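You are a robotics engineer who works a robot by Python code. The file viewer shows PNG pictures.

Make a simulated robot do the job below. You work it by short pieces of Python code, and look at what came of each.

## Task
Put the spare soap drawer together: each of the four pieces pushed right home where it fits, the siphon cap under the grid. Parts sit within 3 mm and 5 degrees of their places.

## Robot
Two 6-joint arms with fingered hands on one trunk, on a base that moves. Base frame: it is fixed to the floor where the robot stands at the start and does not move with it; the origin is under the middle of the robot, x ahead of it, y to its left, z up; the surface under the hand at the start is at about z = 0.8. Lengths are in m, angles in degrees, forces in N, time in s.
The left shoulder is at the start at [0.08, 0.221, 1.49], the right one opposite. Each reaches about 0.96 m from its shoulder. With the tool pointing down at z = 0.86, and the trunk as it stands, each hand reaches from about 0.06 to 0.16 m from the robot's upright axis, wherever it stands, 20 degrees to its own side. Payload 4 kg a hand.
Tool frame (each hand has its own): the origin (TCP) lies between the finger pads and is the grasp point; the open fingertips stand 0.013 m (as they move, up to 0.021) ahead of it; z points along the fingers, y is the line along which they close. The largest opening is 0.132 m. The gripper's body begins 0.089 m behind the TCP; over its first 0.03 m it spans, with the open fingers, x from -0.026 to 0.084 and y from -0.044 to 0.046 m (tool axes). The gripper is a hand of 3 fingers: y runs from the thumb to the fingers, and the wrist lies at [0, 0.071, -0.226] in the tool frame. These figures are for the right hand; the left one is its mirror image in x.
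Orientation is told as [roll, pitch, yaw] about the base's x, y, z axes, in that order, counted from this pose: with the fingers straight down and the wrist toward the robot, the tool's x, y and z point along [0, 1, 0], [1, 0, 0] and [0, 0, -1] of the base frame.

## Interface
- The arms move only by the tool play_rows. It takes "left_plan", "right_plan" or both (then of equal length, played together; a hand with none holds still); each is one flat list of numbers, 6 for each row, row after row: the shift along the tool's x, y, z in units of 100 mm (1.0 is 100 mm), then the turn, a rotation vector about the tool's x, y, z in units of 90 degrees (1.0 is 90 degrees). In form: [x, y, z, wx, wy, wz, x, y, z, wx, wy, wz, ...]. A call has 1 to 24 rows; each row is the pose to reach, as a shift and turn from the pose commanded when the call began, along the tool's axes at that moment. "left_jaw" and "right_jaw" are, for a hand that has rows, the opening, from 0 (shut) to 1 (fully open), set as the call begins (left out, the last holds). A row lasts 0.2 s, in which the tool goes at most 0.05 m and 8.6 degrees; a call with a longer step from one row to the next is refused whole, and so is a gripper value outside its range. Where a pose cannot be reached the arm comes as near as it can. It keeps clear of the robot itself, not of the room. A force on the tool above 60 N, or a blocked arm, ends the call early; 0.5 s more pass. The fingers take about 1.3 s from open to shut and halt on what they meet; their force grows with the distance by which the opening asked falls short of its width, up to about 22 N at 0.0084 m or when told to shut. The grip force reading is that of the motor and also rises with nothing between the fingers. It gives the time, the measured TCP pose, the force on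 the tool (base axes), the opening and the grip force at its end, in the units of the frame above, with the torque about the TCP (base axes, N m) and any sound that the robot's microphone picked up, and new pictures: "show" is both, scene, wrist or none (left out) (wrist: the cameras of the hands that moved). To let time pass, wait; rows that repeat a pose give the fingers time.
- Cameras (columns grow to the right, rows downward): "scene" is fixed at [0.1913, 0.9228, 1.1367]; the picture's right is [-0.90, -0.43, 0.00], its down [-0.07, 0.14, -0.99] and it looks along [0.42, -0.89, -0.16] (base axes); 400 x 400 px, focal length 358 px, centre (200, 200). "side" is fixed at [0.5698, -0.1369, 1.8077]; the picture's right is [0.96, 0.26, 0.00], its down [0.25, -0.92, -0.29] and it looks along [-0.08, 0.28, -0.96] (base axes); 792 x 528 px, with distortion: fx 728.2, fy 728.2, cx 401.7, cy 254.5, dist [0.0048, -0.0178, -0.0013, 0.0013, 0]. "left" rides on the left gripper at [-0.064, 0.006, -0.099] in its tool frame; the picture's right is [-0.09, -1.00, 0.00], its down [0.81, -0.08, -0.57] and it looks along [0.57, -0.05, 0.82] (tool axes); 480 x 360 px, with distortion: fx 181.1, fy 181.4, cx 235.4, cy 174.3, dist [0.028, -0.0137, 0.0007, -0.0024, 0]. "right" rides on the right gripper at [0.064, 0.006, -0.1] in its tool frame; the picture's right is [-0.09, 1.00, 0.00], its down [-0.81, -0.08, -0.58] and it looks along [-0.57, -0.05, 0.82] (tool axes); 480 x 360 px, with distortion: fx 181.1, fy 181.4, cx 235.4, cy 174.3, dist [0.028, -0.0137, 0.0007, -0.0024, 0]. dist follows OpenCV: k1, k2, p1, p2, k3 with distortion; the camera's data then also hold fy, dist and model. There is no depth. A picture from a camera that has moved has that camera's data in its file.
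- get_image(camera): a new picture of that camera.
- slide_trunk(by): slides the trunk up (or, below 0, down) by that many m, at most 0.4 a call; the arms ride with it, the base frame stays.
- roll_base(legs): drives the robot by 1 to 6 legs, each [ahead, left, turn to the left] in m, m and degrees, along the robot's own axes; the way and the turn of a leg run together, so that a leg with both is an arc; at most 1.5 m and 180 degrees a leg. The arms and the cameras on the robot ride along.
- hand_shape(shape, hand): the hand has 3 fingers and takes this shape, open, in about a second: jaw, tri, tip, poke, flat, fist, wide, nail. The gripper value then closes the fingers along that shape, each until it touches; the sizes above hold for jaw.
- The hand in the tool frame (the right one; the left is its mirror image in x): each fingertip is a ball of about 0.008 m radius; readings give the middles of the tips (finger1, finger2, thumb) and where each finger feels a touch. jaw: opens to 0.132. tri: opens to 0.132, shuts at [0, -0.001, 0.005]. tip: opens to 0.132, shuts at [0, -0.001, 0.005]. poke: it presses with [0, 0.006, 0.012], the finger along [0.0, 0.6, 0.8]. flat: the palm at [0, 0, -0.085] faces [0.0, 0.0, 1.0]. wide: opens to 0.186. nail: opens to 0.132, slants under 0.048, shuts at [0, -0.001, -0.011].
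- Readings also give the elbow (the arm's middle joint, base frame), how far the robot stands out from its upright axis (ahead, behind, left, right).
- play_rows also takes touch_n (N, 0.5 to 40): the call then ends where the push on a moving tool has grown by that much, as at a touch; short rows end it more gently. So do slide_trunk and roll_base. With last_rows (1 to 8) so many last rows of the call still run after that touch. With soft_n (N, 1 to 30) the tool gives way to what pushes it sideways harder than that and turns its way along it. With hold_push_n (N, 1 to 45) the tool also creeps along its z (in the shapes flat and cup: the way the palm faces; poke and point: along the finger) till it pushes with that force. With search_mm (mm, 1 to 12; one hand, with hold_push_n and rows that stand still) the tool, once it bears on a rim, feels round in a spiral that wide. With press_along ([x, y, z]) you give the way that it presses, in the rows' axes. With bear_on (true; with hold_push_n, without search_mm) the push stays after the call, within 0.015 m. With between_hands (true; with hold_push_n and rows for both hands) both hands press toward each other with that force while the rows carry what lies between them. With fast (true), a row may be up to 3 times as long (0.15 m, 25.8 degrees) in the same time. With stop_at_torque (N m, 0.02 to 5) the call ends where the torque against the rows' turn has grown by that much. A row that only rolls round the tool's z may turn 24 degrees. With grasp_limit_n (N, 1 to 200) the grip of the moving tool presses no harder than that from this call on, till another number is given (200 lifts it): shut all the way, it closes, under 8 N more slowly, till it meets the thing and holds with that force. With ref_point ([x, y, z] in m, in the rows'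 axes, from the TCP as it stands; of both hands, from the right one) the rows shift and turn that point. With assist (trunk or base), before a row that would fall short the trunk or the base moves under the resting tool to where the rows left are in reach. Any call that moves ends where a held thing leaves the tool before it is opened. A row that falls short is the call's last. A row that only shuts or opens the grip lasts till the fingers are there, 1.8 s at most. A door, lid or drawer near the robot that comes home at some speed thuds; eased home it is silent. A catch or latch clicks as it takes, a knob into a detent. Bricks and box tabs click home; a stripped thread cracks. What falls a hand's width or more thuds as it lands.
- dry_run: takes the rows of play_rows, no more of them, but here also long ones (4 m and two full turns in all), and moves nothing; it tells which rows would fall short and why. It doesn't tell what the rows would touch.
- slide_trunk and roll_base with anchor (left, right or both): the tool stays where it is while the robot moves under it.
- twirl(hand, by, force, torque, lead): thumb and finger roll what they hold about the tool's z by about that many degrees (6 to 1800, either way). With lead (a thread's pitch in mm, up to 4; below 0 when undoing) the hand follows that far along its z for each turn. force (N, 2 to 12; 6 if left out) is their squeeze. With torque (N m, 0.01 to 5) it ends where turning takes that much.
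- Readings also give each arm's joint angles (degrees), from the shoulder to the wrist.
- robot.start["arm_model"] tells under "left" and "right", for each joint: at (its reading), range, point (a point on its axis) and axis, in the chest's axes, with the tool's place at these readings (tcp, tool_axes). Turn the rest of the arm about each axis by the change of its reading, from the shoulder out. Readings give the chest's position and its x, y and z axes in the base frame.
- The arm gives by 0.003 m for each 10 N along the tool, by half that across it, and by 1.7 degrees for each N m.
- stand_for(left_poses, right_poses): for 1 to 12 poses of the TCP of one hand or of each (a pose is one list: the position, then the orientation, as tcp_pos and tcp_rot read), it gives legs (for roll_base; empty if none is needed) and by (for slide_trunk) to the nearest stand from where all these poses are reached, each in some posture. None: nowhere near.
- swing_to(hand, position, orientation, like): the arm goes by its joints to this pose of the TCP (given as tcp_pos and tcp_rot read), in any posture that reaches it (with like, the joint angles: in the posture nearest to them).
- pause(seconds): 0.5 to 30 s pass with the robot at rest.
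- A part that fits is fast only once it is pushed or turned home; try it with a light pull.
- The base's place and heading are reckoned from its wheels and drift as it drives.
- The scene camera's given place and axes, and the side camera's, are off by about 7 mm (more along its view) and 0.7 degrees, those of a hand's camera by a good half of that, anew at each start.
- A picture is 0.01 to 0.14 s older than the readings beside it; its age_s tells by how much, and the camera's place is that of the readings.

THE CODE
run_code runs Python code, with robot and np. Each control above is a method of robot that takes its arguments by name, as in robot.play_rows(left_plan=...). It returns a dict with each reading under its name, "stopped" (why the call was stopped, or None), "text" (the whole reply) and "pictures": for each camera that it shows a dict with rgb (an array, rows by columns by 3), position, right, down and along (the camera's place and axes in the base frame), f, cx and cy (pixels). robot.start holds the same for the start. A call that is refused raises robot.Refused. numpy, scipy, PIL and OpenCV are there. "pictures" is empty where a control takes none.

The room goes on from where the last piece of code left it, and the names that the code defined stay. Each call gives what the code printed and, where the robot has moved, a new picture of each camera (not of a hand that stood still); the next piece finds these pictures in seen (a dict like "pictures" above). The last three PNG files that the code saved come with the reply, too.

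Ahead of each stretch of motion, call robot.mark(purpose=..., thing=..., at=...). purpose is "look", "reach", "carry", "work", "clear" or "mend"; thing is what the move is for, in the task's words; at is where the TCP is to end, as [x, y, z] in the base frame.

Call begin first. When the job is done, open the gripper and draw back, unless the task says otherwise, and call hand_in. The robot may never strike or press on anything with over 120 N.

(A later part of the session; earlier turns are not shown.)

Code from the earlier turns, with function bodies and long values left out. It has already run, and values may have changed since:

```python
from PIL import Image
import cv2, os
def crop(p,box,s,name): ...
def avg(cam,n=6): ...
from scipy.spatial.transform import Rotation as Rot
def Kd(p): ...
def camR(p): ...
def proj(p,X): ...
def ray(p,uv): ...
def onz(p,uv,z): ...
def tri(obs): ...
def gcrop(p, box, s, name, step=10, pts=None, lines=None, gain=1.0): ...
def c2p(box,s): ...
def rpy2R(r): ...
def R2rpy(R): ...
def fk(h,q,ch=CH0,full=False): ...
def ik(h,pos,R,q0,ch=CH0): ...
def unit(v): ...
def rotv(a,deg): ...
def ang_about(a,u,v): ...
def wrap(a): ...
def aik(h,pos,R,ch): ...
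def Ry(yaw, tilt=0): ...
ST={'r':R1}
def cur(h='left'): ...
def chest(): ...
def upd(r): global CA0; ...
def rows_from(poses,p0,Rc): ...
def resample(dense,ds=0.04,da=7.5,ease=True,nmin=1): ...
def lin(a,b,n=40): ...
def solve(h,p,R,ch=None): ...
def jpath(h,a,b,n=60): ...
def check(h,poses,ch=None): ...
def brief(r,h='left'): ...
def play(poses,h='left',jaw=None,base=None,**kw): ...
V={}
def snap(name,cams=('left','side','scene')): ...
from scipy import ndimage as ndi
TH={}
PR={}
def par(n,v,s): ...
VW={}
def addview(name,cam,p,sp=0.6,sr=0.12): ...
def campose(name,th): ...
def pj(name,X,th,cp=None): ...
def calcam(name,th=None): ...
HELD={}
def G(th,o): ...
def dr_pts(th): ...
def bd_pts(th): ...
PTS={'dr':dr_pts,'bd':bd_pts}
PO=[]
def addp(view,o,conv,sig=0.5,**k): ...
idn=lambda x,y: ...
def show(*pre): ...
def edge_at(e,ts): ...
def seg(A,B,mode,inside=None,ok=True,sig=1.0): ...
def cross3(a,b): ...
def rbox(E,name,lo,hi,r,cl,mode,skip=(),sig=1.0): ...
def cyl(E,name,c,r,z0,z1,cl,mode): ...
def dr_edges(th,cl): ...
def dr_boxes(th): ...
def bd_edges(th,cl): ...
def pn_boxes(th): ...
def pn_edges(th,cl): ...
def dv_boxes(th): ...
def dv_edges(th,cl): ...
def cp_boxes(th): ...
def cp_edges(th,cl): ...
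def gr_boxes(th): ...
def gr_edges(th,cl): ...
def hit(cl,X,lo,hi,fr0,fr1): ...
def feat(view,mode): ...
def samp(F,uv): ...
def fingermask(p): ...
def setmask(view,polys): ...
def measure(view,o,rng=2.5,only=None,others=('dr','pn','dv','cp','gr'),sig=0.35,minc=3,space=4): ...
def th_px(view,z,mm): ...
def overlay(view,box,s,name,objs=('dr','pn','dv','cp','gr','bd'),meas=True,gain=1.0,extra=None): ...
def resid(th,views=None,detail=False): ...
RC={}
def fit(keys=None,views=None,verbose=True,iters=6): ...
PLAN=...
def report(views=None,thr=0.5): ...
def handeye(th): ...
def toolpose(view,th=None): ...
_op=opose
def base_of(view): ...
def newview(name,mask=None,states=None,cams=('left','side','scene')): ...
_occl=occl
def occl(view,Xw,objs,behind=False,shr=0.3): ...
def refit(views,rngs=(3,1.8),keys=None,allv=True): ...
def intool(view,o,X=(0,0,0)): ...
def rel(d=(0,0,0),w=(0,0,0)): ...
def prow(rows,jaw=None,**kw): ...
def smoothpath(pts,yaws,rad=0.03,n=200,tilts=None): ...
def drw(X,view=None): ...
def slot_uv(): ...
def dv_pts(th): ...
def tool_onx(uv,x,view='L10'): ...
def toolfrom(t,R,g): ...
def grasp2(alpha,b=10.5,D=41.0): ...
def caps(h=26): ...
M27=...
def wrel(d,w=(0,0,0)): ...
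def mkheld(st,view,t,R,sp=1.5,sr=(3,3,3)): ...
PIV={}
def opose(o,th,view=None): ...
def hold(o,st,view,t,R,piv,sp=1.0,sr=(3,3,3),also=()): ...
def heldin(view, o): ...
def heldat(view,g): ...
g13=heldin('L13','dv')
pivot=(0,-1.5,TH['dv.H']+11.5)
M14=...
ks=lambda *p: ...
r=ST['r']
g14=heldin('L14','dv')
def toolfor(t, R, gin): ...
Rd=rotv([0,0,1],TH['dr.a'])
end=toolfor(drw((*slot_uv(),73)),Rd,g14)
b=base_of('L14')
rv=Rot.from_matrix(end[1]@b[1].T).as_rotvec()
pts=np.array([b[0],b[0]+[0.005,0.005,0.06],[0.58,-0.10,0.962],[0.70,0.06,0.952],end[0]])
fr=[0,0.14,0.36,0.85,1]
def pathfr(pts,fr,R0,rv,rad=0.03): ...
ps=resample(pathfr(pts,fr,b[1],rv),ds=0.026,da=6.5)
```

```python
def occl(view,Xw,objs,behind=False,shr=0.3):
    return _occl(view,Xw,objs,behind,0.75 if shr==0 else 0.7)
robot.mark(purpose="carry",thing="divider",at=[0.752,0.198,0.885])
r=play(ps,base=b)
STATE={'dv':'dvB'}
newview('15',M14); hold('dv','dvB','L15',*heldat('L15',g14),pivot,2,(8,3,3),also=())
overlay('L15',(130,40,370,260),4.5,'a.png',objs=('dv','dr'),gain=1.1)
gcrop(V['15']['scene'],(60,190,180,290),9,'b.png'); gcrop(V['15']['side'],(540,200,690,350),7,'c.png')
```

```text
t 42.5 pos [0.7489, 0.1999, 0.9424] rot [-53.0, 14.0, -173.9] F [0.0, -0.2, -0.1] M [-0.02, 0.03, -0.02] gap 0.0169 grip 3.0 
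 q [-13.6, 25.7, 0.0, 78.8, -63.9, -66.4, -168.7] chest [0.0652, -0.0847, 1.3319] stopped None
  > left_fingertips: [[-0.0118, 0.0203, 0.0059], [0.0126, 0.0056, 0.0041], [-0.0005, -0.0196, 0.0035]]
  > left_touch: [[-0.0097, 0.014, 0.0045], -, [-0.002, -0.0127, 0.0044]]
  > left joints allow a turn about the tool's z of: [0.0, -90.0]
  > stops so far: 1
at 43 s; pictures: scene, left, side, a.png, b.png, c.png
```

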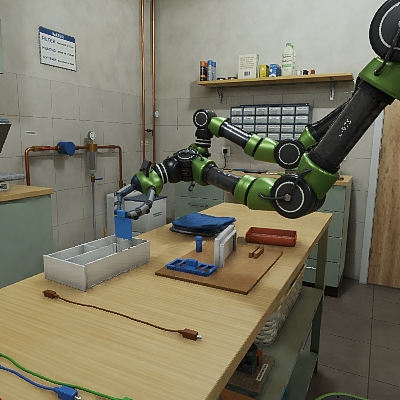

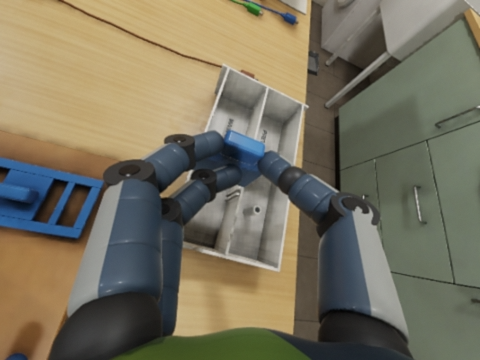

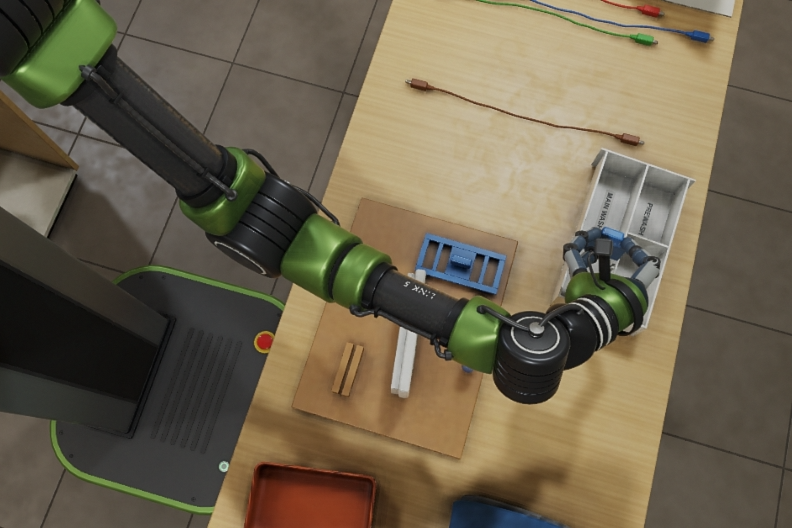

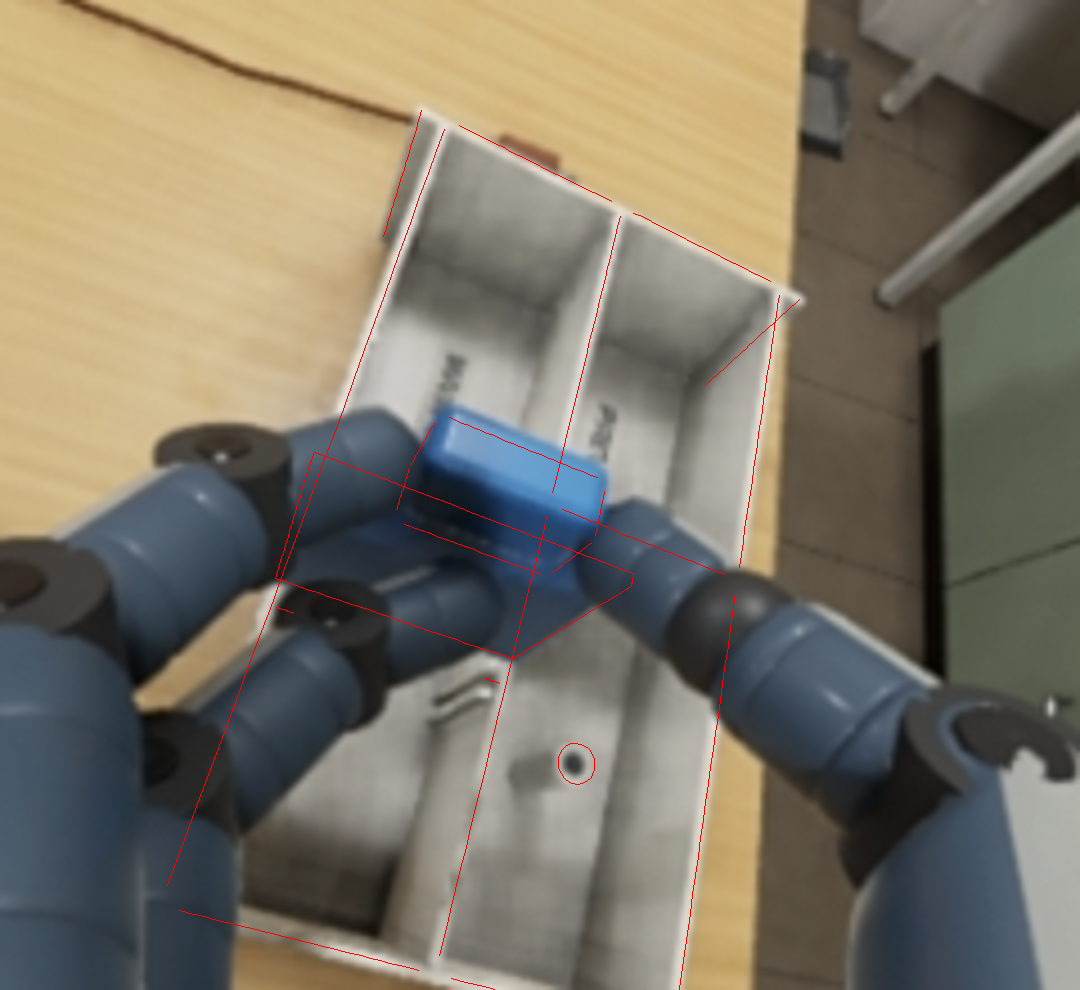

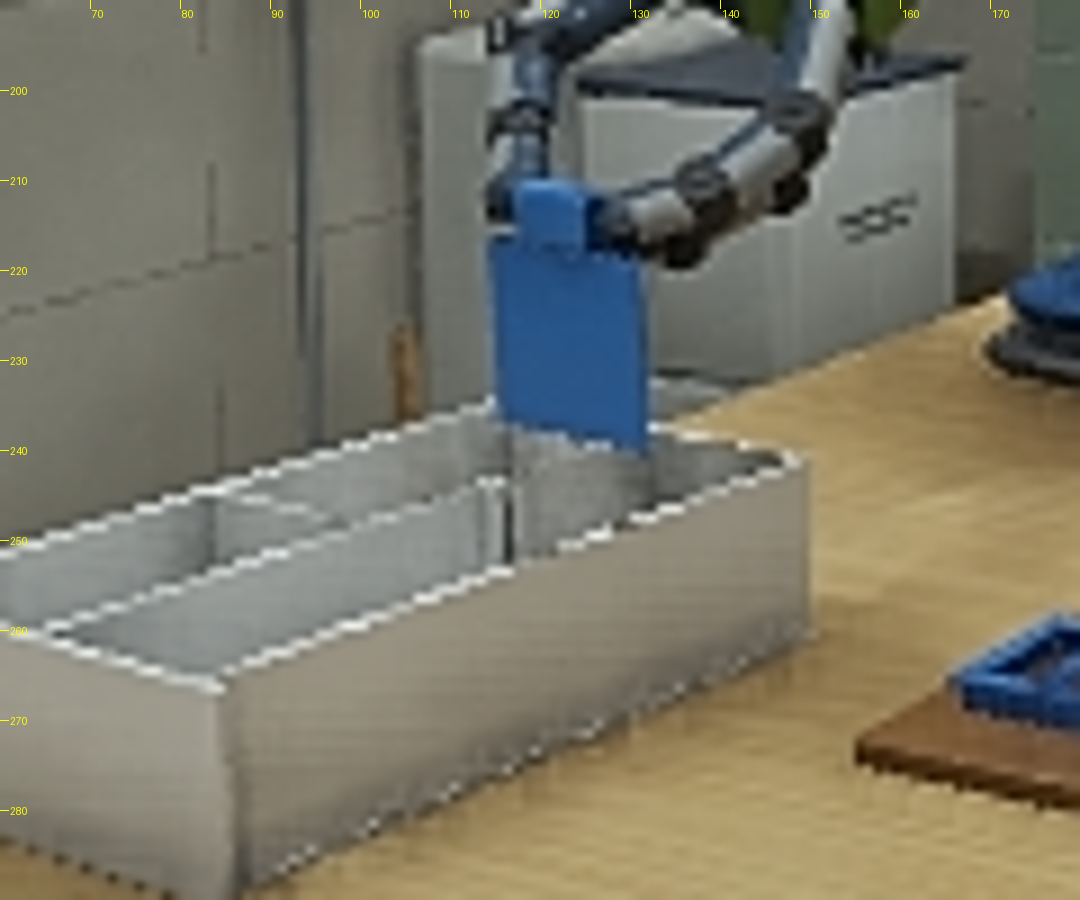

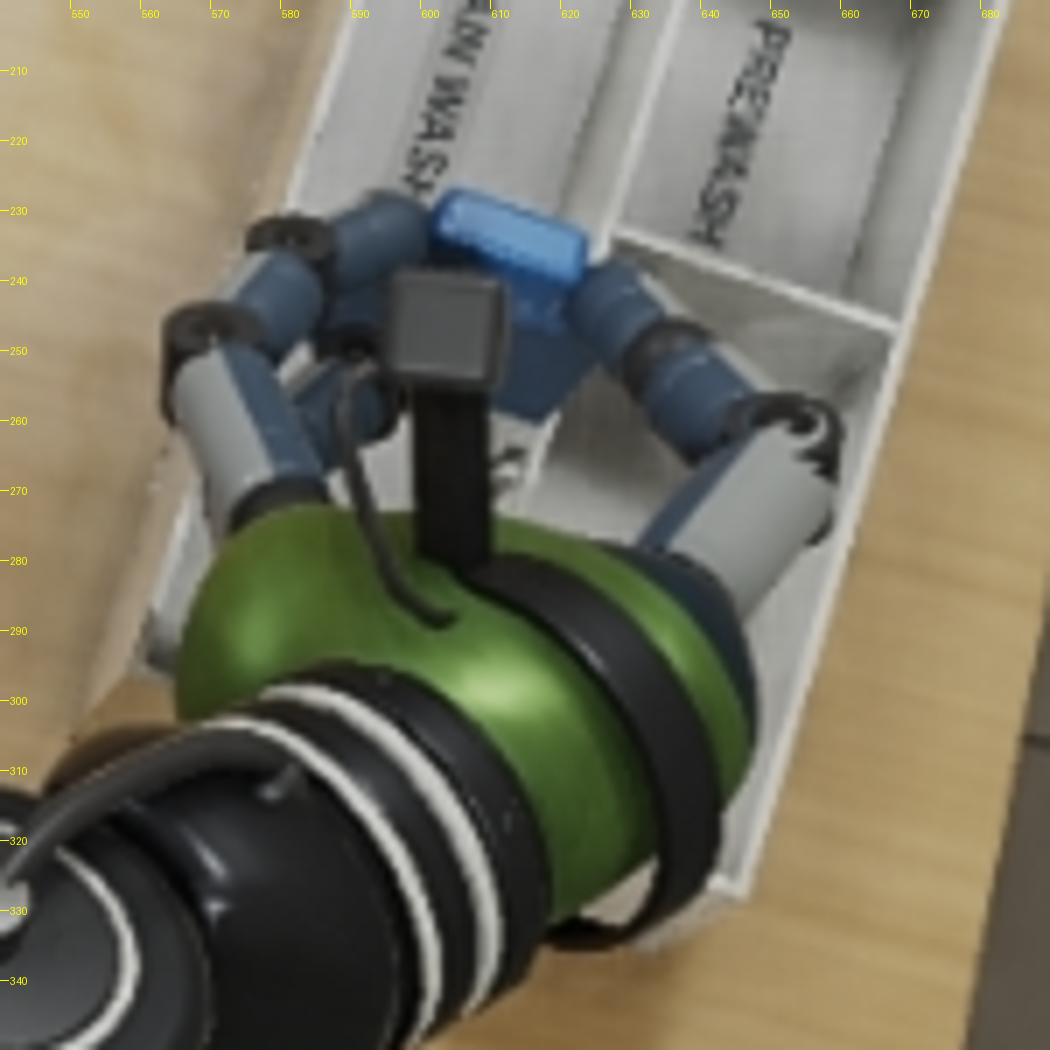

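```python
def opose(o,th,view=None):
    if o=='hand': return toolpose(view,th)
    st=VW[view]['states'].get(o,o) if view else o
    if st in PIV:
        ref=view if VW[view]['cam']=='left' else 'L'+view[2:]
        pos,R=campose(ref,th); Rc=cv2.Rodrigues(np.radians([th[st+'.r%d'%i] for i in range(3)]))[0]; Ro=R@HELD[st]@Rc
        return pos+R@np.array([th[st+'.c'+k] for k in 'xyz'])-Ro@PIV[st],Ro
    return _op(o,th,view)
_resid=resid
def resid(th,views=None,detail=False):
    for k in [k for k in RC if VW[k[0]]['cam']!='left' and VW[k[0]]['states'].get(k[1],k[1]) in PIV]: del RC[k]
    return _resid(th,views,detail)
def tile(ims,name):
    H=max(i.height for i in ims); W=sum(i.width for i in ims); o=Image.new('RGB',(W,H)); x=0
    for i in ims: o.paste(i,(x,0)); x+=i.width
    o.save(name)
def zoom(view,c,half,s,gain=1.0,pts=None):
    box=(int(c[0])-half,int(c[1])-half,int(c[0])+half,int(c[1])+half); gcrop(VW[view]['p'],box,s,'tmp.jpg',step=5,gain=gain,pts=pts); print(view,box); return Image.open('tmp.jpg').copy()
g=G(TH,'dr'); rm=(g.um-g.t/2-2,g.vr,g.H); rn=(-g.W/2+g.t+2,g.vr,g.H)
tile([zoom(v,pj(v,drw(X,v),TH)[0],12,16,pts=pj(v,drw(X,v),TH)) for v,X in [('L15',rm),('L0',rm),('S4',rm)]],'a.png')
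tile([zoom(v,pj(v,drw(X,v),TH)[0],12,16,pts=pj(v,drw(X,v),TH)) for v,X in [('L1',rn),('L0',rn),('S4',rn)]],'b.png')
tile([zoom(v,pj(v,drw(X,v),TH)[0],12,16,pts=pj(v,drw(X,v),TH)) for v,X in [('L1',rm),('L3',rm),('C',rm)]],'c.png')
```

```text
L15 (227, 179, 251, 203)
L0 (252, 78, 276, 102)
S4 (602, 253, 626, 277)
L1 (316, 161, 340, 185)
L0 (291, 90, 315, 114)
S4 (564, 239, 588, 263)
L1 (280, 147, 304, 171)
L3 (284, 153, 308, 177)
C (104, 231, 128, 255)
at 43 s; pictures: a.png, b.png, c.png
```

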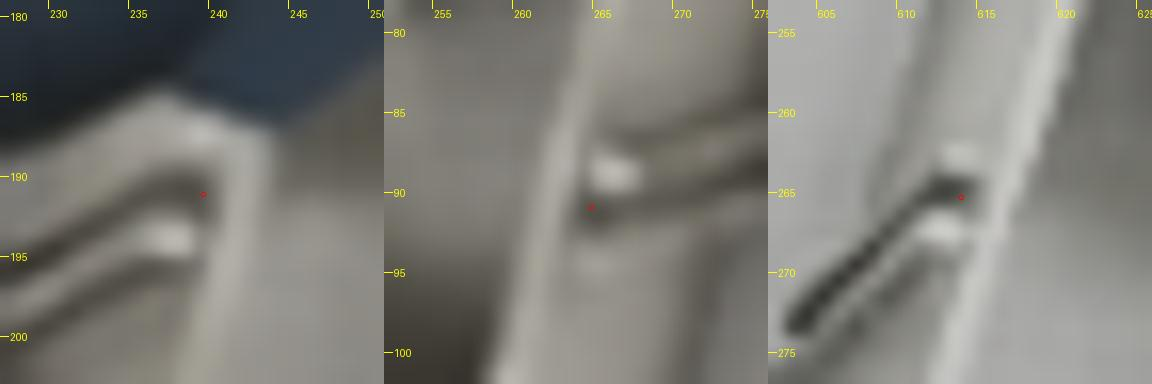

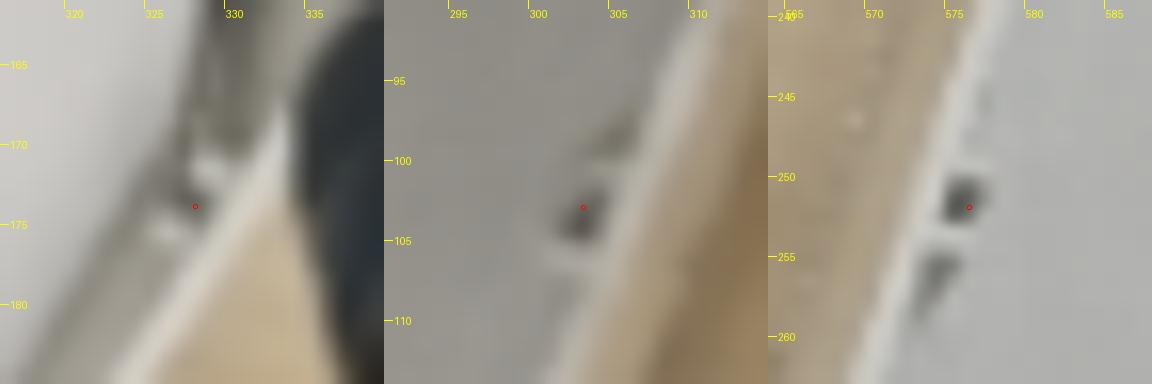

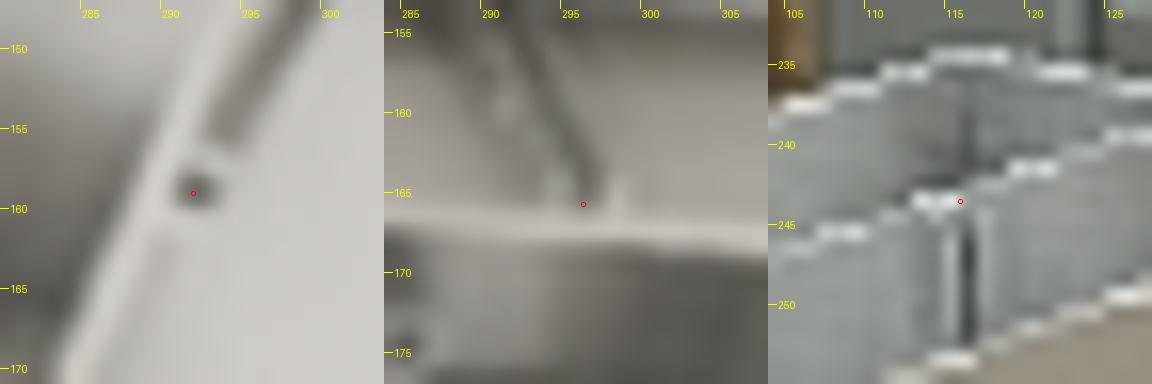

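```python
par('dr.g',3.2,0.5); par('dr.rd',2,0.5); par('dr.hr',52.5,3)
_drp=dr_pts
def dr_pts2(th):
    P_=_drp(th); g=G(th,'dr'); um=g.um-g.t/2-g.rd; un=-g.W/2+g.t+g.rd
    P_.update(mp=(um,g.vr+g.g,g.hr),mm=(um,g.vr-g.g,g.hr),np=(un,g.vr+g.g,g.hr),nm=(un,g.vr-g.g,g.hr)); return P_
PTS['dr']=dr_pts2
PO[:]=[x for x in PO if x[2] not in('ribm','ribn')]
addp('L15','dr',idn,0.35,mp=(239.6,187.2),mm=(237.7,194.1)); addp('L0','dr',idn,0.35,mm=(266.4,88.8),mp=(265.2,94.3)); addp('S4','dr',idn,0.35,mp=(613.9,262.7),mm=(612.7,267.4))
addp('L1','dr',idn,0.4,nm=(329.0,171.5),np=(326.6,175.4)); addp('S4','dr',idn,0.6,np=(576.7,249.0),nm=(575.5,253.7)); addp('L0','dr',idn,0.6,nm=(304.5,101),np=(302.6,106.3))
def darkblob(view,uv,rad):
    F=feat(view,'lum'); c=np.array(uv,float)
    g_=np.arange(-3,3.01,0.1); U,W_=np.meshgrid(c[0]+g_,c[1]+g_); Fs=ndi.gaussian_filter(F,rad*0.5)-ndi.gaussian_filter(F,rad*1.2)
    v=ndi.map_coordinates(Fs,[W_-0.5,U-0.5],order=3); j=np.unravel_index(v.argmin(),v.shape); return np.array([U[j],W_[j]])
def addpipe(v,sig=0.3):
    X=drw(PTS['dr'](TH)['pipe'],v); uv=pj(v,X,TH)[0]; z=((X-campose(v,TH)[0])@campose(v,TH)[1])[2]; q=darkblob(v,uv,max(1.4,th_px(v,z,2.8))); print(v,uv.round(1),q.round(1)); PO.append((v,'dr','pipe',q,sig))
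PO[:]=[x for x in PO if x[2]!='pipe']
for v in('L0','L1','L2','L3','S4','L15'): addpipe(v)
for v in('S_15','C_15'): VW[v]['states']={'dv':'dvB'}
addp('L15','dv',c2p((130,40),4.5),0.5,br=(512,658)); addp('S_15','dv',c2p((540,200),7),0.5,br=(540,420))
setmask('S_15',[[(555,232),(601,226),(600,236),(613,237),(613,262),(600,275),(540,330)],[(622,240),(630,236),(665,260),(660,340),(540,340),(560,272),(630,275),(635,258),(621,246)]])
setmask('C_15',[[(100,190),(117,190),(117,216),(100,216)],[(124,190),(160,190),(160,221),(124,219)]])
PLAN.update({'L15':['dr','dv','gr'],'S_15':['dv'],'C_15':['dv']})
fit(ks('dvB.','L15.'),['L15','S_15','C_15'])
refit(['L15','S_15','C_15'],(3.5,2,1.5)); show('z0','dr');show('dvB','L15','dv.W','dv.H','dv.T')
def indr(view,o,X=(0,0,0)):
    t,R=opose(o,TH,view); td,Rd=opose('dr',TH,view); return Rd.T@(t+R@np.array(X,float)-td),np.degrees(Rot.from_matrix(Rd.T@R).as_rotvec())
print(indr('L15','dv'),slot_uv(),indr('L15','dv',(28,0,0))[0],indr('L15','dv',(-28,0,0))[0])
overlay('L15',(180,105,300,225),9,'a.png',objs=('dv','dr'),gain=1.1); overlay('C_15',(100,200,150,260),16,'b.png',objs=('dv','dr')); overlay('S_15',(585,215,645,280),14,'c.png',objs=('dv','dr'))
```

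```text
L0 [249.8  75.5] [249.9  75.7]
L1 [276.8 141.3] [276.7 141.3]
L2 [287.7 149.4] [287.4 149.2]
L3 [285.  174.9] [287.7 177.7]
S4 [632.1 283.4] [632.1 283.4]
L15 [258.2 209.7] [257.6 209.8]
rms 1.13 n 22 it 1
rms 0.58 n 2792 it 2
rms 0.53 n 2787 it 1
rms 0.53 n 2787 it 1
z0 803.96(1.16)  dr.x 785.01(0.49)  dr.y 251.33(0.57)  dr.a -5.52(0.09)  dr.W 123.18(0.41)  dr.L 232.59(0.63)  dr.H 55.07(0.64)  dr.t 2.64(0.30)  dr.um -0.06(0.11)  dr.vc 4.86(0.26)  dr.e 6.56(0.50)  dr.tf 2.95(0.67)  dr.up 30.59(0.44)  dr.vp -56.51(0.47)  dr.hp 36.62(1.34)  dr.vr -45.92(0.41)  dr.fl 2.50(0.50)  dr.g 3.55(0.17)  dr.rd 2.13(0.26)  dr.hr 51.45(1.07)
dv.W 55.97(0.31)  dv.T 2.30(0.29)  dv.H 55.92(0.50)  dv.Tt 11.15(0.22)  dv.Ht 73.36(0.55)  L15.p0 0.24(0.42)  L15.r0 -0.01(0.08)  L15.p1 -0.08(0.43)  L15.r1 -0.03(0.09)  L15.p2 -0.31(0.35)  L15.r2 0.00(0.07)  dvB.cx 5.47(0.41)  dvB.cy -16.57(0.31)  dvB.cz 119.73(0.73)  dvB.r0 -1.81(0.61)  dvB.r1 0.28(0.40)  dvB.r2 -0.46(0.78)
(array([-32.6944, -45.4596,  74.2588]), array([-2.1605,  0.4026,  0.1021])) (-30.16481297448884, -45.92209732394255) [ -4.6952 -45.4134  74.0612] [-60.6937 -45.5057  74.4565]
at 43 s; pictures: a.png, b.png, c.png
```

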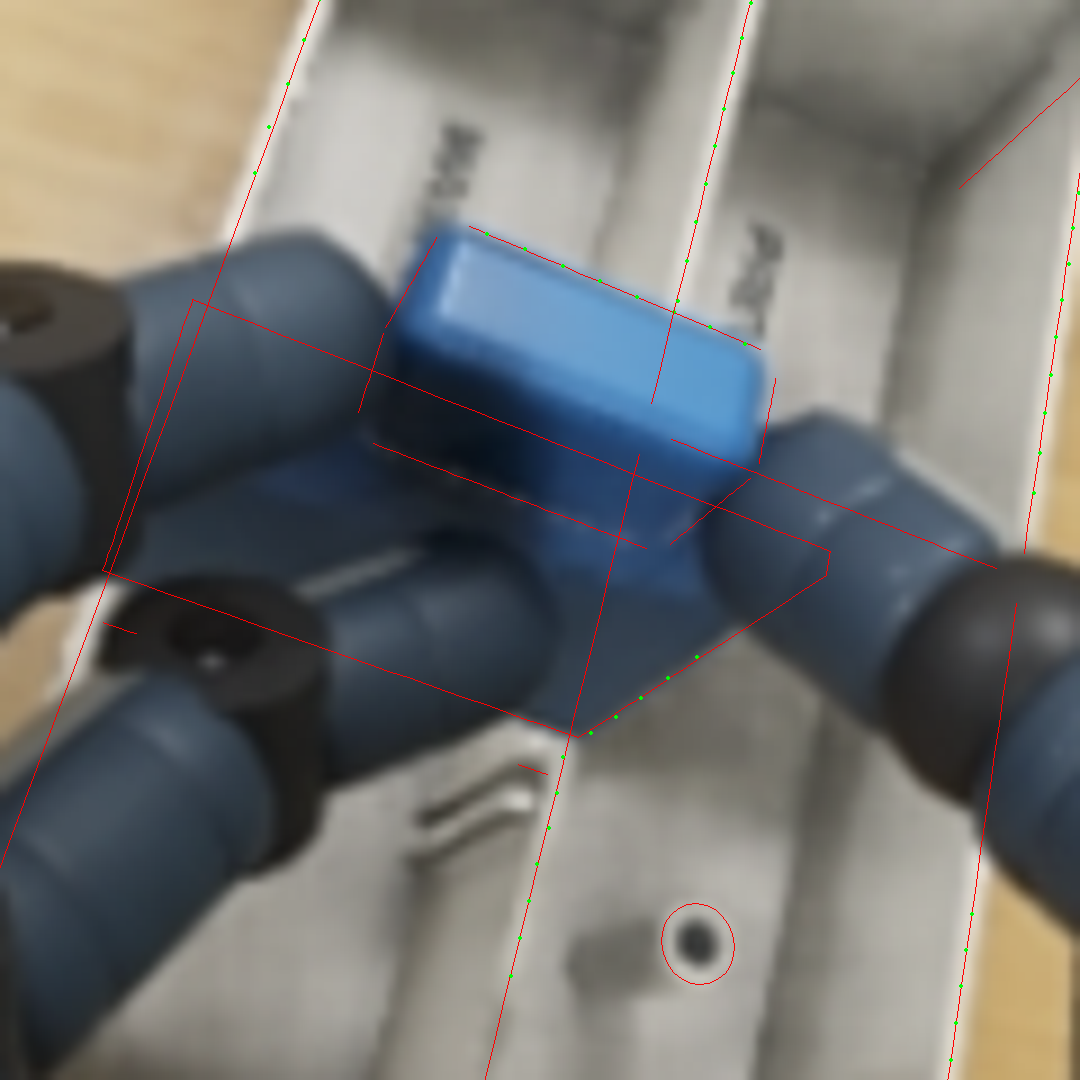

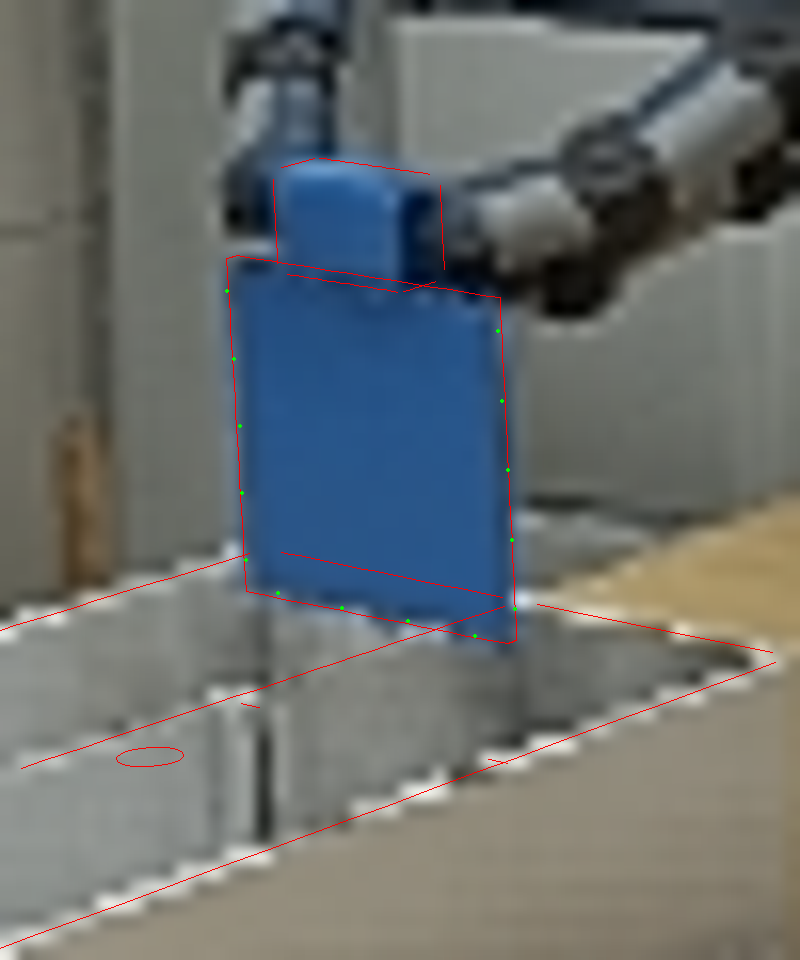

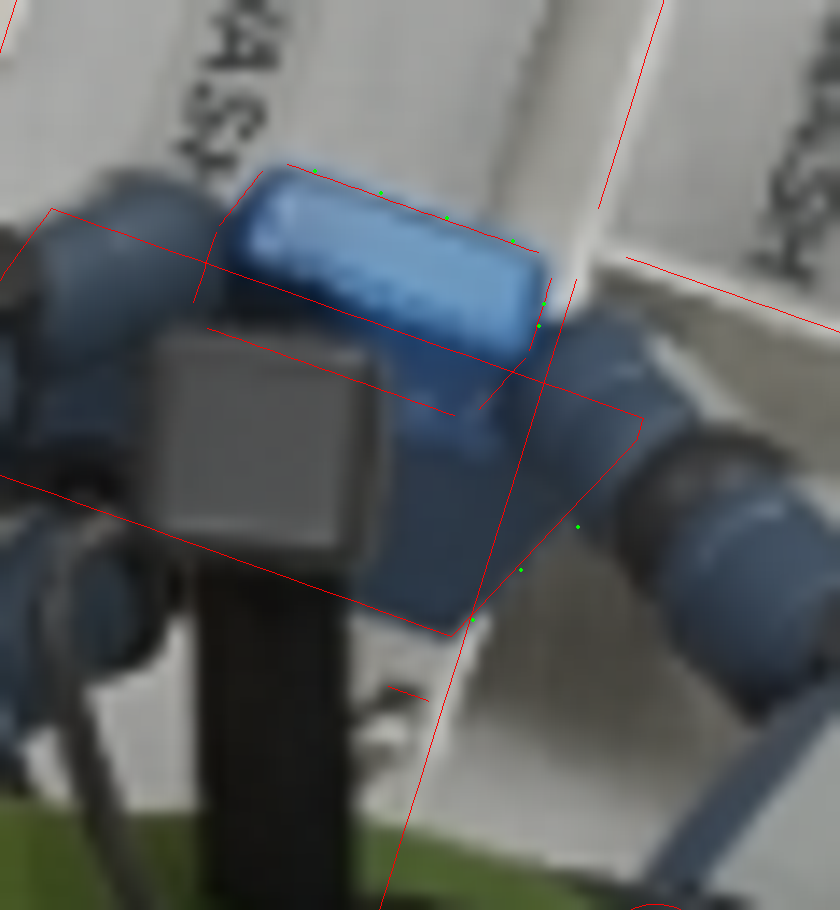

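```python
PO[:]=[x for x in PO if not(x[0]=='L3' and x[2]=='pipe')]
fit(iters=2); print(indr('L15','dv'),slot_uv())
def target(view,o,X,rv=(0,0,0)):
    td,Rd=opose('dr',TH,view); return toolfor(td+Rd@np.array(X,float),Rd@Rot.from_rotvec(np.radians(rv)).as_matrix(),heldin(view,o))
b=base_of('L15'); g=target('L15','dv',(*slot_uv(),58))
ps=resample(lin(b,g),ds=0.005,nmin=4)
r=play(ps,base=b,touch_n=2.0)
newview('16',M14)
for v in('S_16','C_16'): VW[v]['states']={'dv':'dvB'}
overlay('L16',(180,105,300,225),9,'a.png',objs=('dv','dr'),gain=1.1); overlay('C_16',(100,200,150,260),16,'b.png',objs=('dv','dr')); overlay('S_16',(580,220,640,285),14,'c.png',objs=('dv','dr'))
```

```text
rms 0.47 n 2785 it 1
(array([-32.6939, -45.4579,  74.26  ]), array([-2.1581,  0.4036,  0.1025])) (-30.16459622878552, -45.9218796958158)
t 44.0 pos [0.7521, 0.1966, 0.9259] rot [-55.1, 14.8, -174.7] F [-1.0, 0.5, -0.9] M [0.01, 0.0, 0.01] gap 0.0169 grip 3.0 
 q [-14.4, 25.7, 0.0, 74.7, -68.0, -64.6, -164.5] chest [0.0652, -0.0848, 1.3319] stopped None
  > left_fingertips: [[-0.0118, 0.0203, 0.0059], [0.0126, 0.0056, 0.0041], [-0.0005, -0.0196, 0.0035]]
  > left_touch: [[-0.01, 0.0141, 0.005], -, [-0.0025, -0.013, 0.0041]]
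  > left joints allow a turn about the tool's z of: [0.0, -90.0]
  > stops so far: 1
at 44 s; pictures: scene, left, side, a.png, b.png, c.png
```

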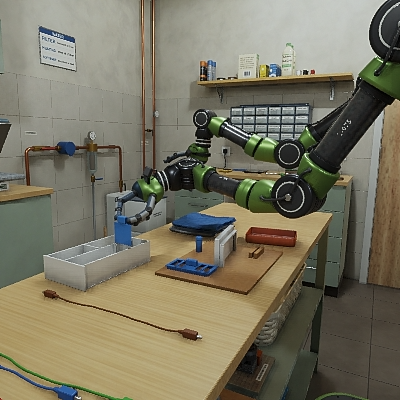

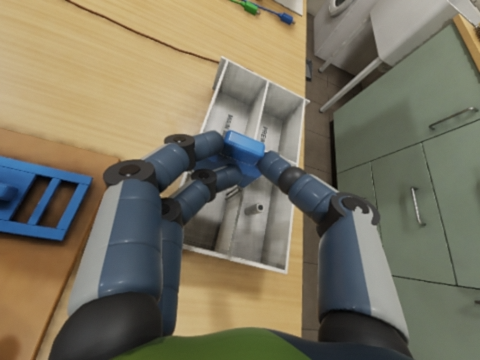

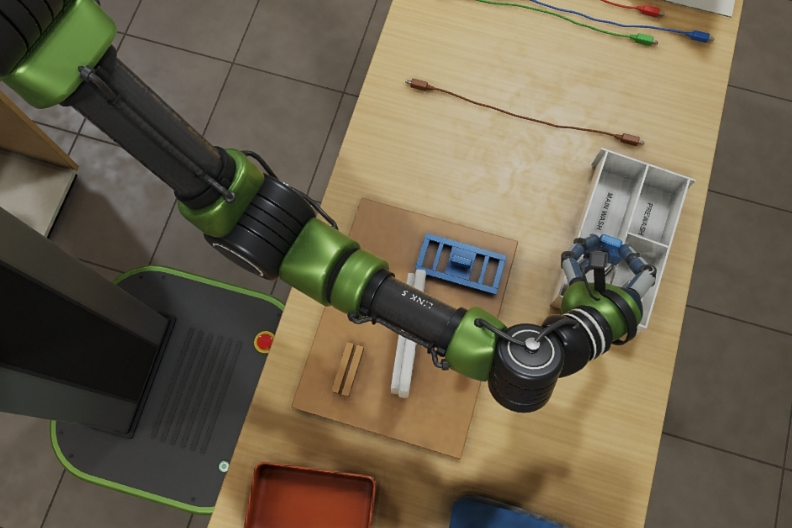

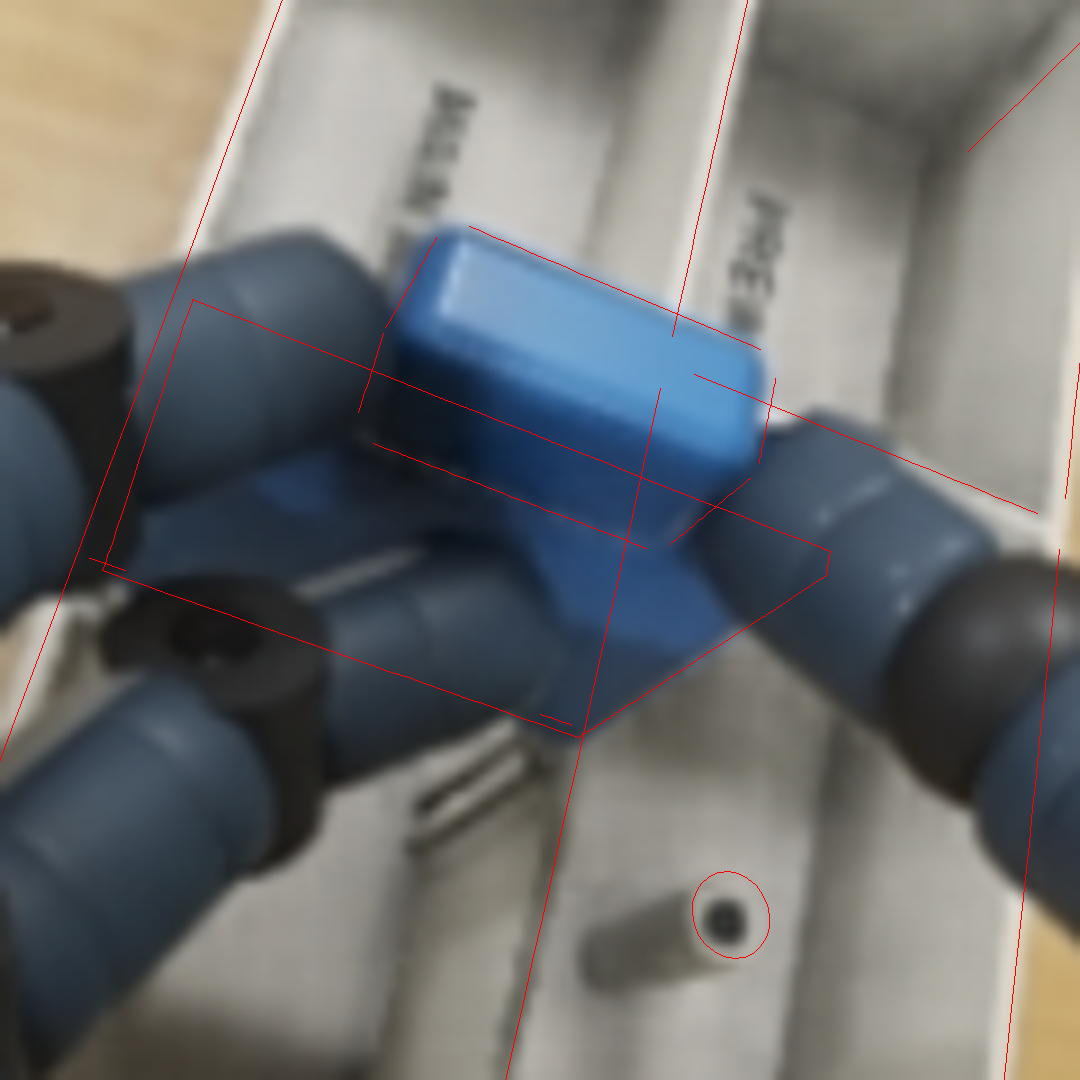

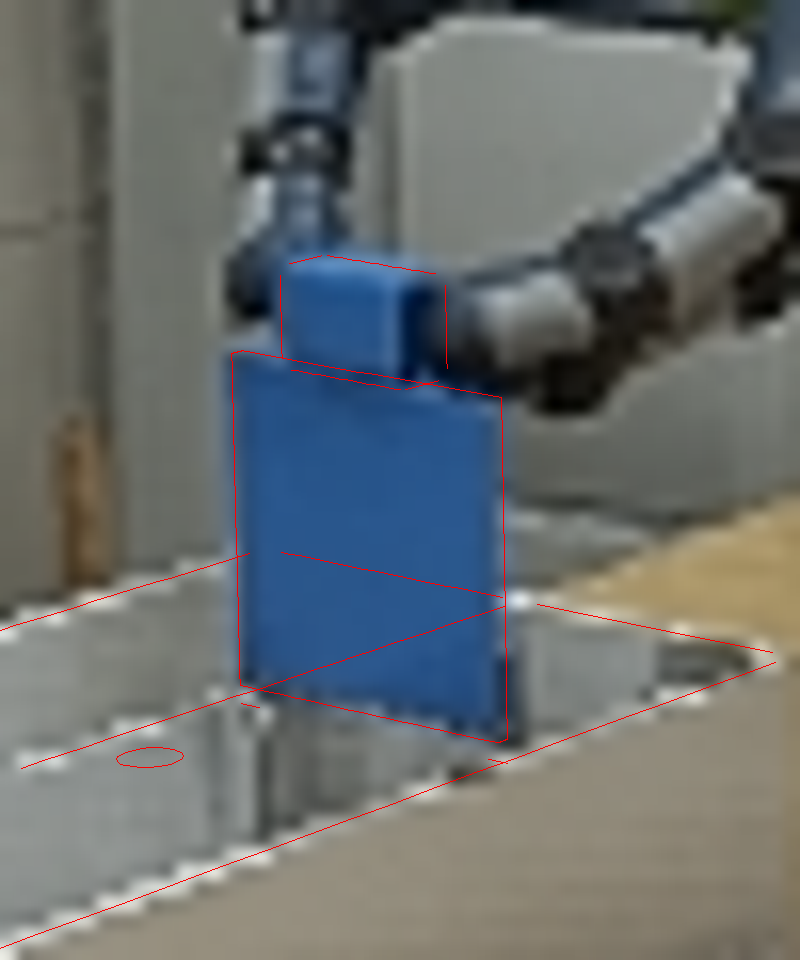

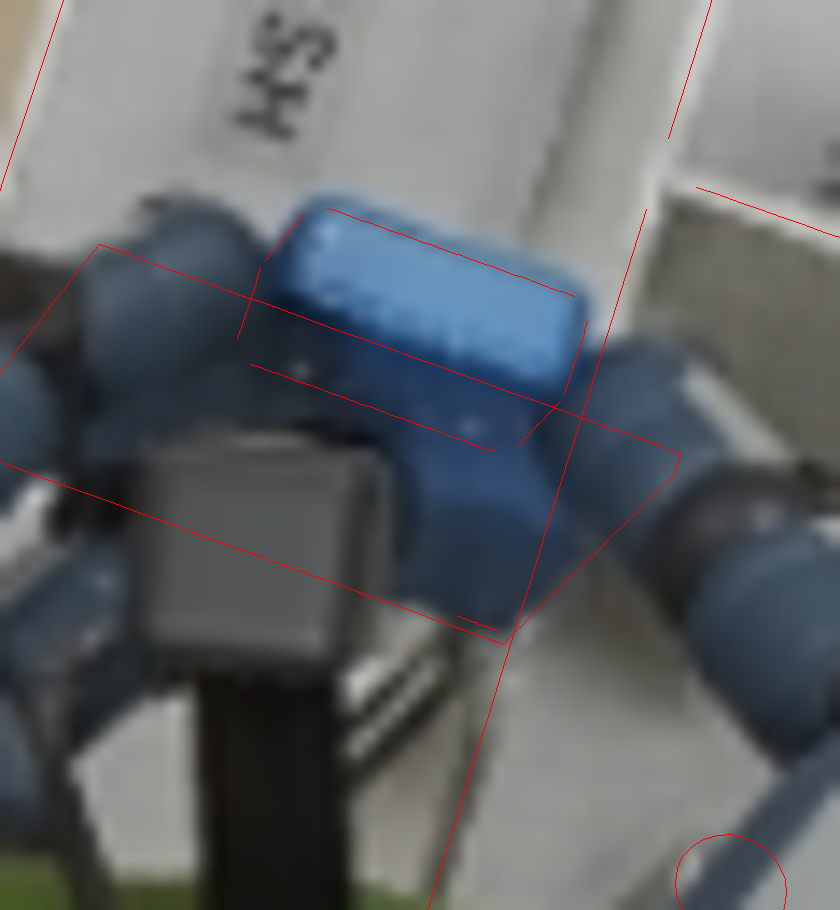

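```python
for v in VW:
    if VW[v]['cam']=='left' and v!='L0':
        for i in range(3): PR[f'{v}.p{i}']=(0,0.8); PR[f'{v}.r{i}']=(0,0.1)
def newview(name,mask=None,states=None,cams=('left','side','scene')):
    snap(name,cams); addview('L'+name,'left',V[name]['left'],0.8,0.1)
    if 'side' in cams: addview('S_'+name,'side',V[name]['side'])
    if 'scene' in cams: addview('C_'+name,'scene',V[name]['scene'])
    if mask: setmask('L'+name,mask)
    for v in('L'+name,'S_'+name,'C_'+name):
        if v in VW: VW[v]['states']=dict(STATE if states is None else states)
    return 'L'+name
setmask('S_16',[[(555,237),(598,232),(599,243),(610,245),(610,268),(598,280),(540,330)],[(620,246),(630,241),(665,265),(660,340),(540,340),(560,277),(630,280),(635,263),(619,252)]])
setmask('C_16',[[(100,190),(117,190),(117,222),(100,222)],[(124,190),(160,190),(160,227),(124,225)]])
addp('L16','dv',c2p((180,105),9),0.6,br=(572,742)); addp('S_16','dv',c2p((580,220),14),0.5,br=(494,634)); addpipe('L16')
PLAN.update({'L16':['dr','dv','gr'],'S_16':['dv'],'C_16':['dv']})
refit(['L16','S_16','C_16'],(2.5,1.5)); show('z0','dr');show('dvB','L15','L16','dv.W','dv.H','dv.T','left')
print(indr('L15','dv'),indr('L16','dv'),slot_uv())
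report(['L15','L16','S_15','S_16','C_15','C_16'],0.35)
overlay('L16',(180,105,300,225),9,'a.png',objs=('dv','dr'),gain=1.1); overlay('S_16',(580,220,640,285),14,'c.png',objs=('dv','dr'))
```

```text
L16 [261.2 206.6] [260.7 207.5]
rms 0.52 n 2957 it 1
rms 0.46 n 2951 it 1
z0 803.93(1.24)  dr.x 784.91(0.53)  dr.y 251.12(0.62)  dr.a -5.54(0.09)  dr.W 123.16(0.43)  dr.L 232.39(0.66)  dr.H 55.01(0.64)  dr.t 2.65(0.30)  dr.um -0.04(0.11)  dr.vc 4.88(0.26)  dr.e 6.51(0.50)  dr.tf 2.93(0.67)  dr.up 30.60(0.43)  dr.vp -56.45(0.44)  dr.hp 36.50(1.27)  dr.vr -45.89(0.41)  dr.fl 2.50(0.50)  dr.g 3.55(0.17)  dr.rd 2.13(0.25)  dr.hr 51.47(1.07)
left.p0 -3.77(0.38)  left.r0 -0.24(0.06)  left.p1 1.38(0.37)  left.r1 -0.12(0.07)  left.p2 -1.17(0.69)  left.r2 0.21(0.09)  dv.W 55.89(0.31)  dv.T 2.31(0.29)  dv.H 55.65(0.49)  dv.Tt 11.21(0.22)  dv.Ht 73.02(0.55)  L15.p0 0.16(0.51)  L15.r0 -0.02(0.08)  L15.p1 0.19(0.51)  L15.r1 -0.07(0.08)  L15.p2 -0.19(0.41)  L15.r2 -0.00(0.06)  dvB.cx 5.41(0.38)  dvB.cy -16.80(0.28)  dvB.cz 119.89(0.64)  dvB.r0 -2.39(0.47)  dvB.r1 0.35(0.35)  dvB.r2 -0.53(0.60)  L16.p0 0.19(0.51)  L16.r0 0.05(0.08)  L16.p1 -0.71(0.51)  L16.r1 0.02(0.08)  L16.p2 -0.71(0.42)  L16.r2 0.06(0.06)
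(array([-32.7701, -45.8336,  74.0535]), array([-2.744,  0.522,  0.058])) (array([-29.3807, -46.4837,  58.1734]), array([-0.4393,  0.1943, -0.3415])) (-30.147454428651415, -45.89312756779572)
{('L15', 'dv', 'br'): (0.7, 2), ('S_16', 'dv', 'br'): (0.5, 2), ('S_15', 'dv', 'px+y-'): (0.5, 3)}
at 44 s; pictures: a.png, c.png
```

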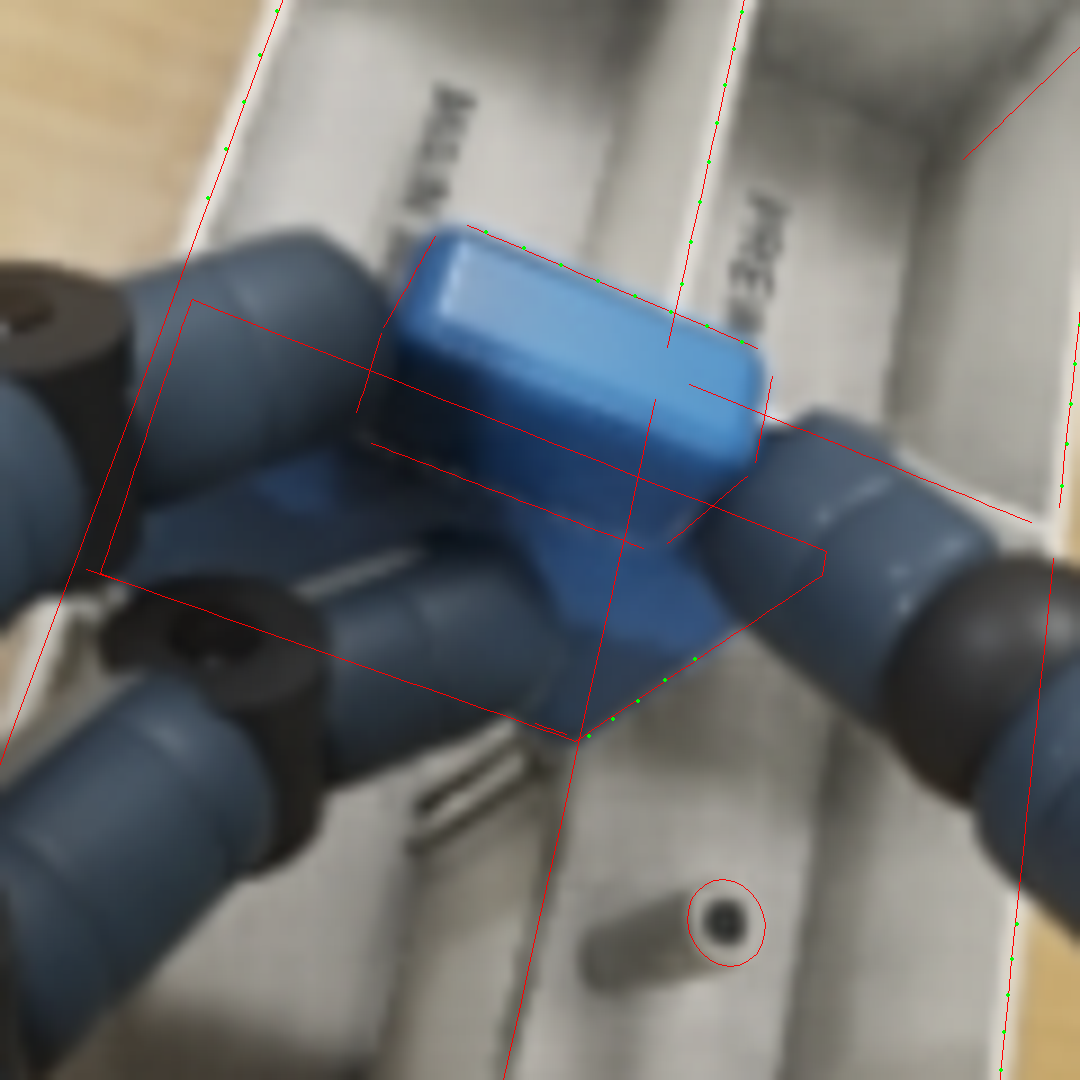

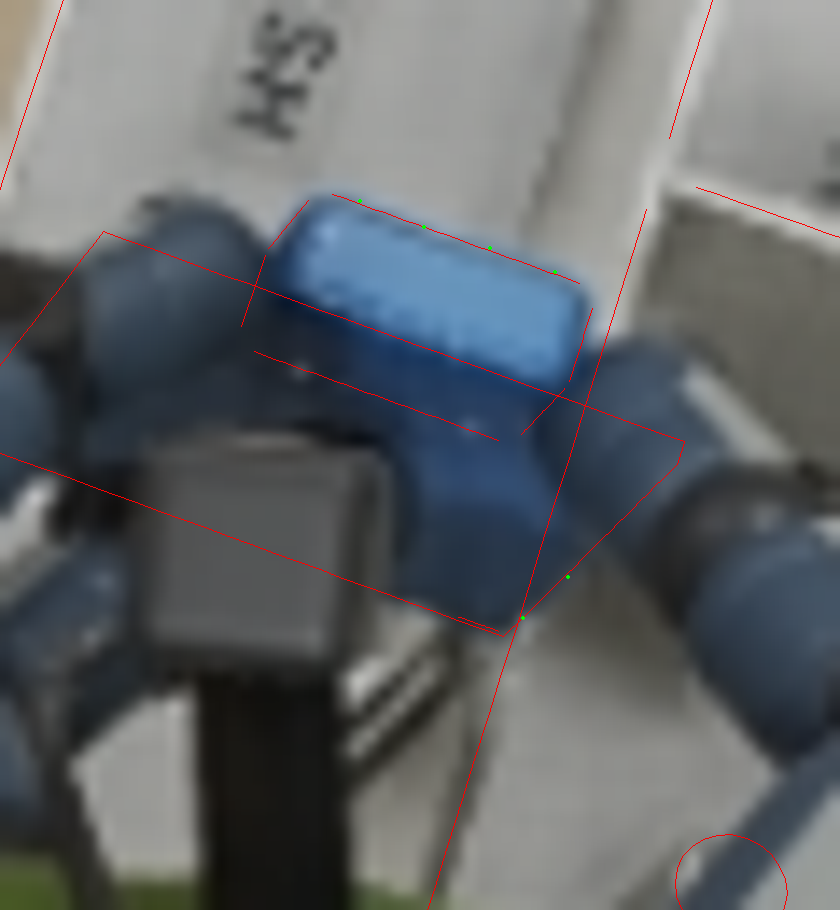

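```python
b=base_of('L16'); su=slot_uv()
g1=target('L16','dv',(*su,57)); g2=target('L16','dv',(*su,46))
ps=[g1,g1]+resample(lin(g1,g2),ds=0.002,ease=False)
robot.mark(purpose="carry",thing="divider, into its ribs",at=[0.752,0.197,0.884])
r=play(ps,base=b,touch_n=1.5)
newview('17',M14)
for v in('S_17','C_17'): VW[v]['states']={'dv':'dvB'}
PLAN['L17']=['dr','gr']; refit(['L17'],(2.5,1.5),ks('L17.'),False); print(indr('L17','dv'))
overlay('L17',(180,105,300,225),9,'a.png',objs=('dv','dr'),gain=1.1); overlay('C_17',(100,200,150,260),16,'b.png',objs=('dv','dr'))
```

```text
t 46.2 pos [0.7493, 0.1971, 0.913] rot [-55.5, 15.3, -174.4] F [-1.0, -0.2, 0.5] M [0.01, 0.0, 0.0] gap 0.0169 grip 3.0 
 q [-14.5, 25.6, 0.0, 72.6, -69.6, -64.3, -161.6] chest [0.0652, -0.0848, 1.3319] stopped None
  > left_fingertips: [[-0.0118, 0.0203, 0.0059], [0.0126, 0.0056, 0.0041], [-0.0005, -0.0196, 0.0035]]
  > left_touch: [[-0.0102, 0.0138, 0.0053], -, [-0.0023, -0.013, 0.0044]]
  > left joints allow a turn about the tool's z of: [0.0, -80.0]
  > stops so far: 1
rms 0.56 n 150 it 1
rms 0.27 n 145 it 0
(array([-30.0117, -46.3078,  45.5122]), array([-0.0564, -0.2913,  0.1936]))
at 46 s; pictures: scene, left, side, a.png, b.png
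```

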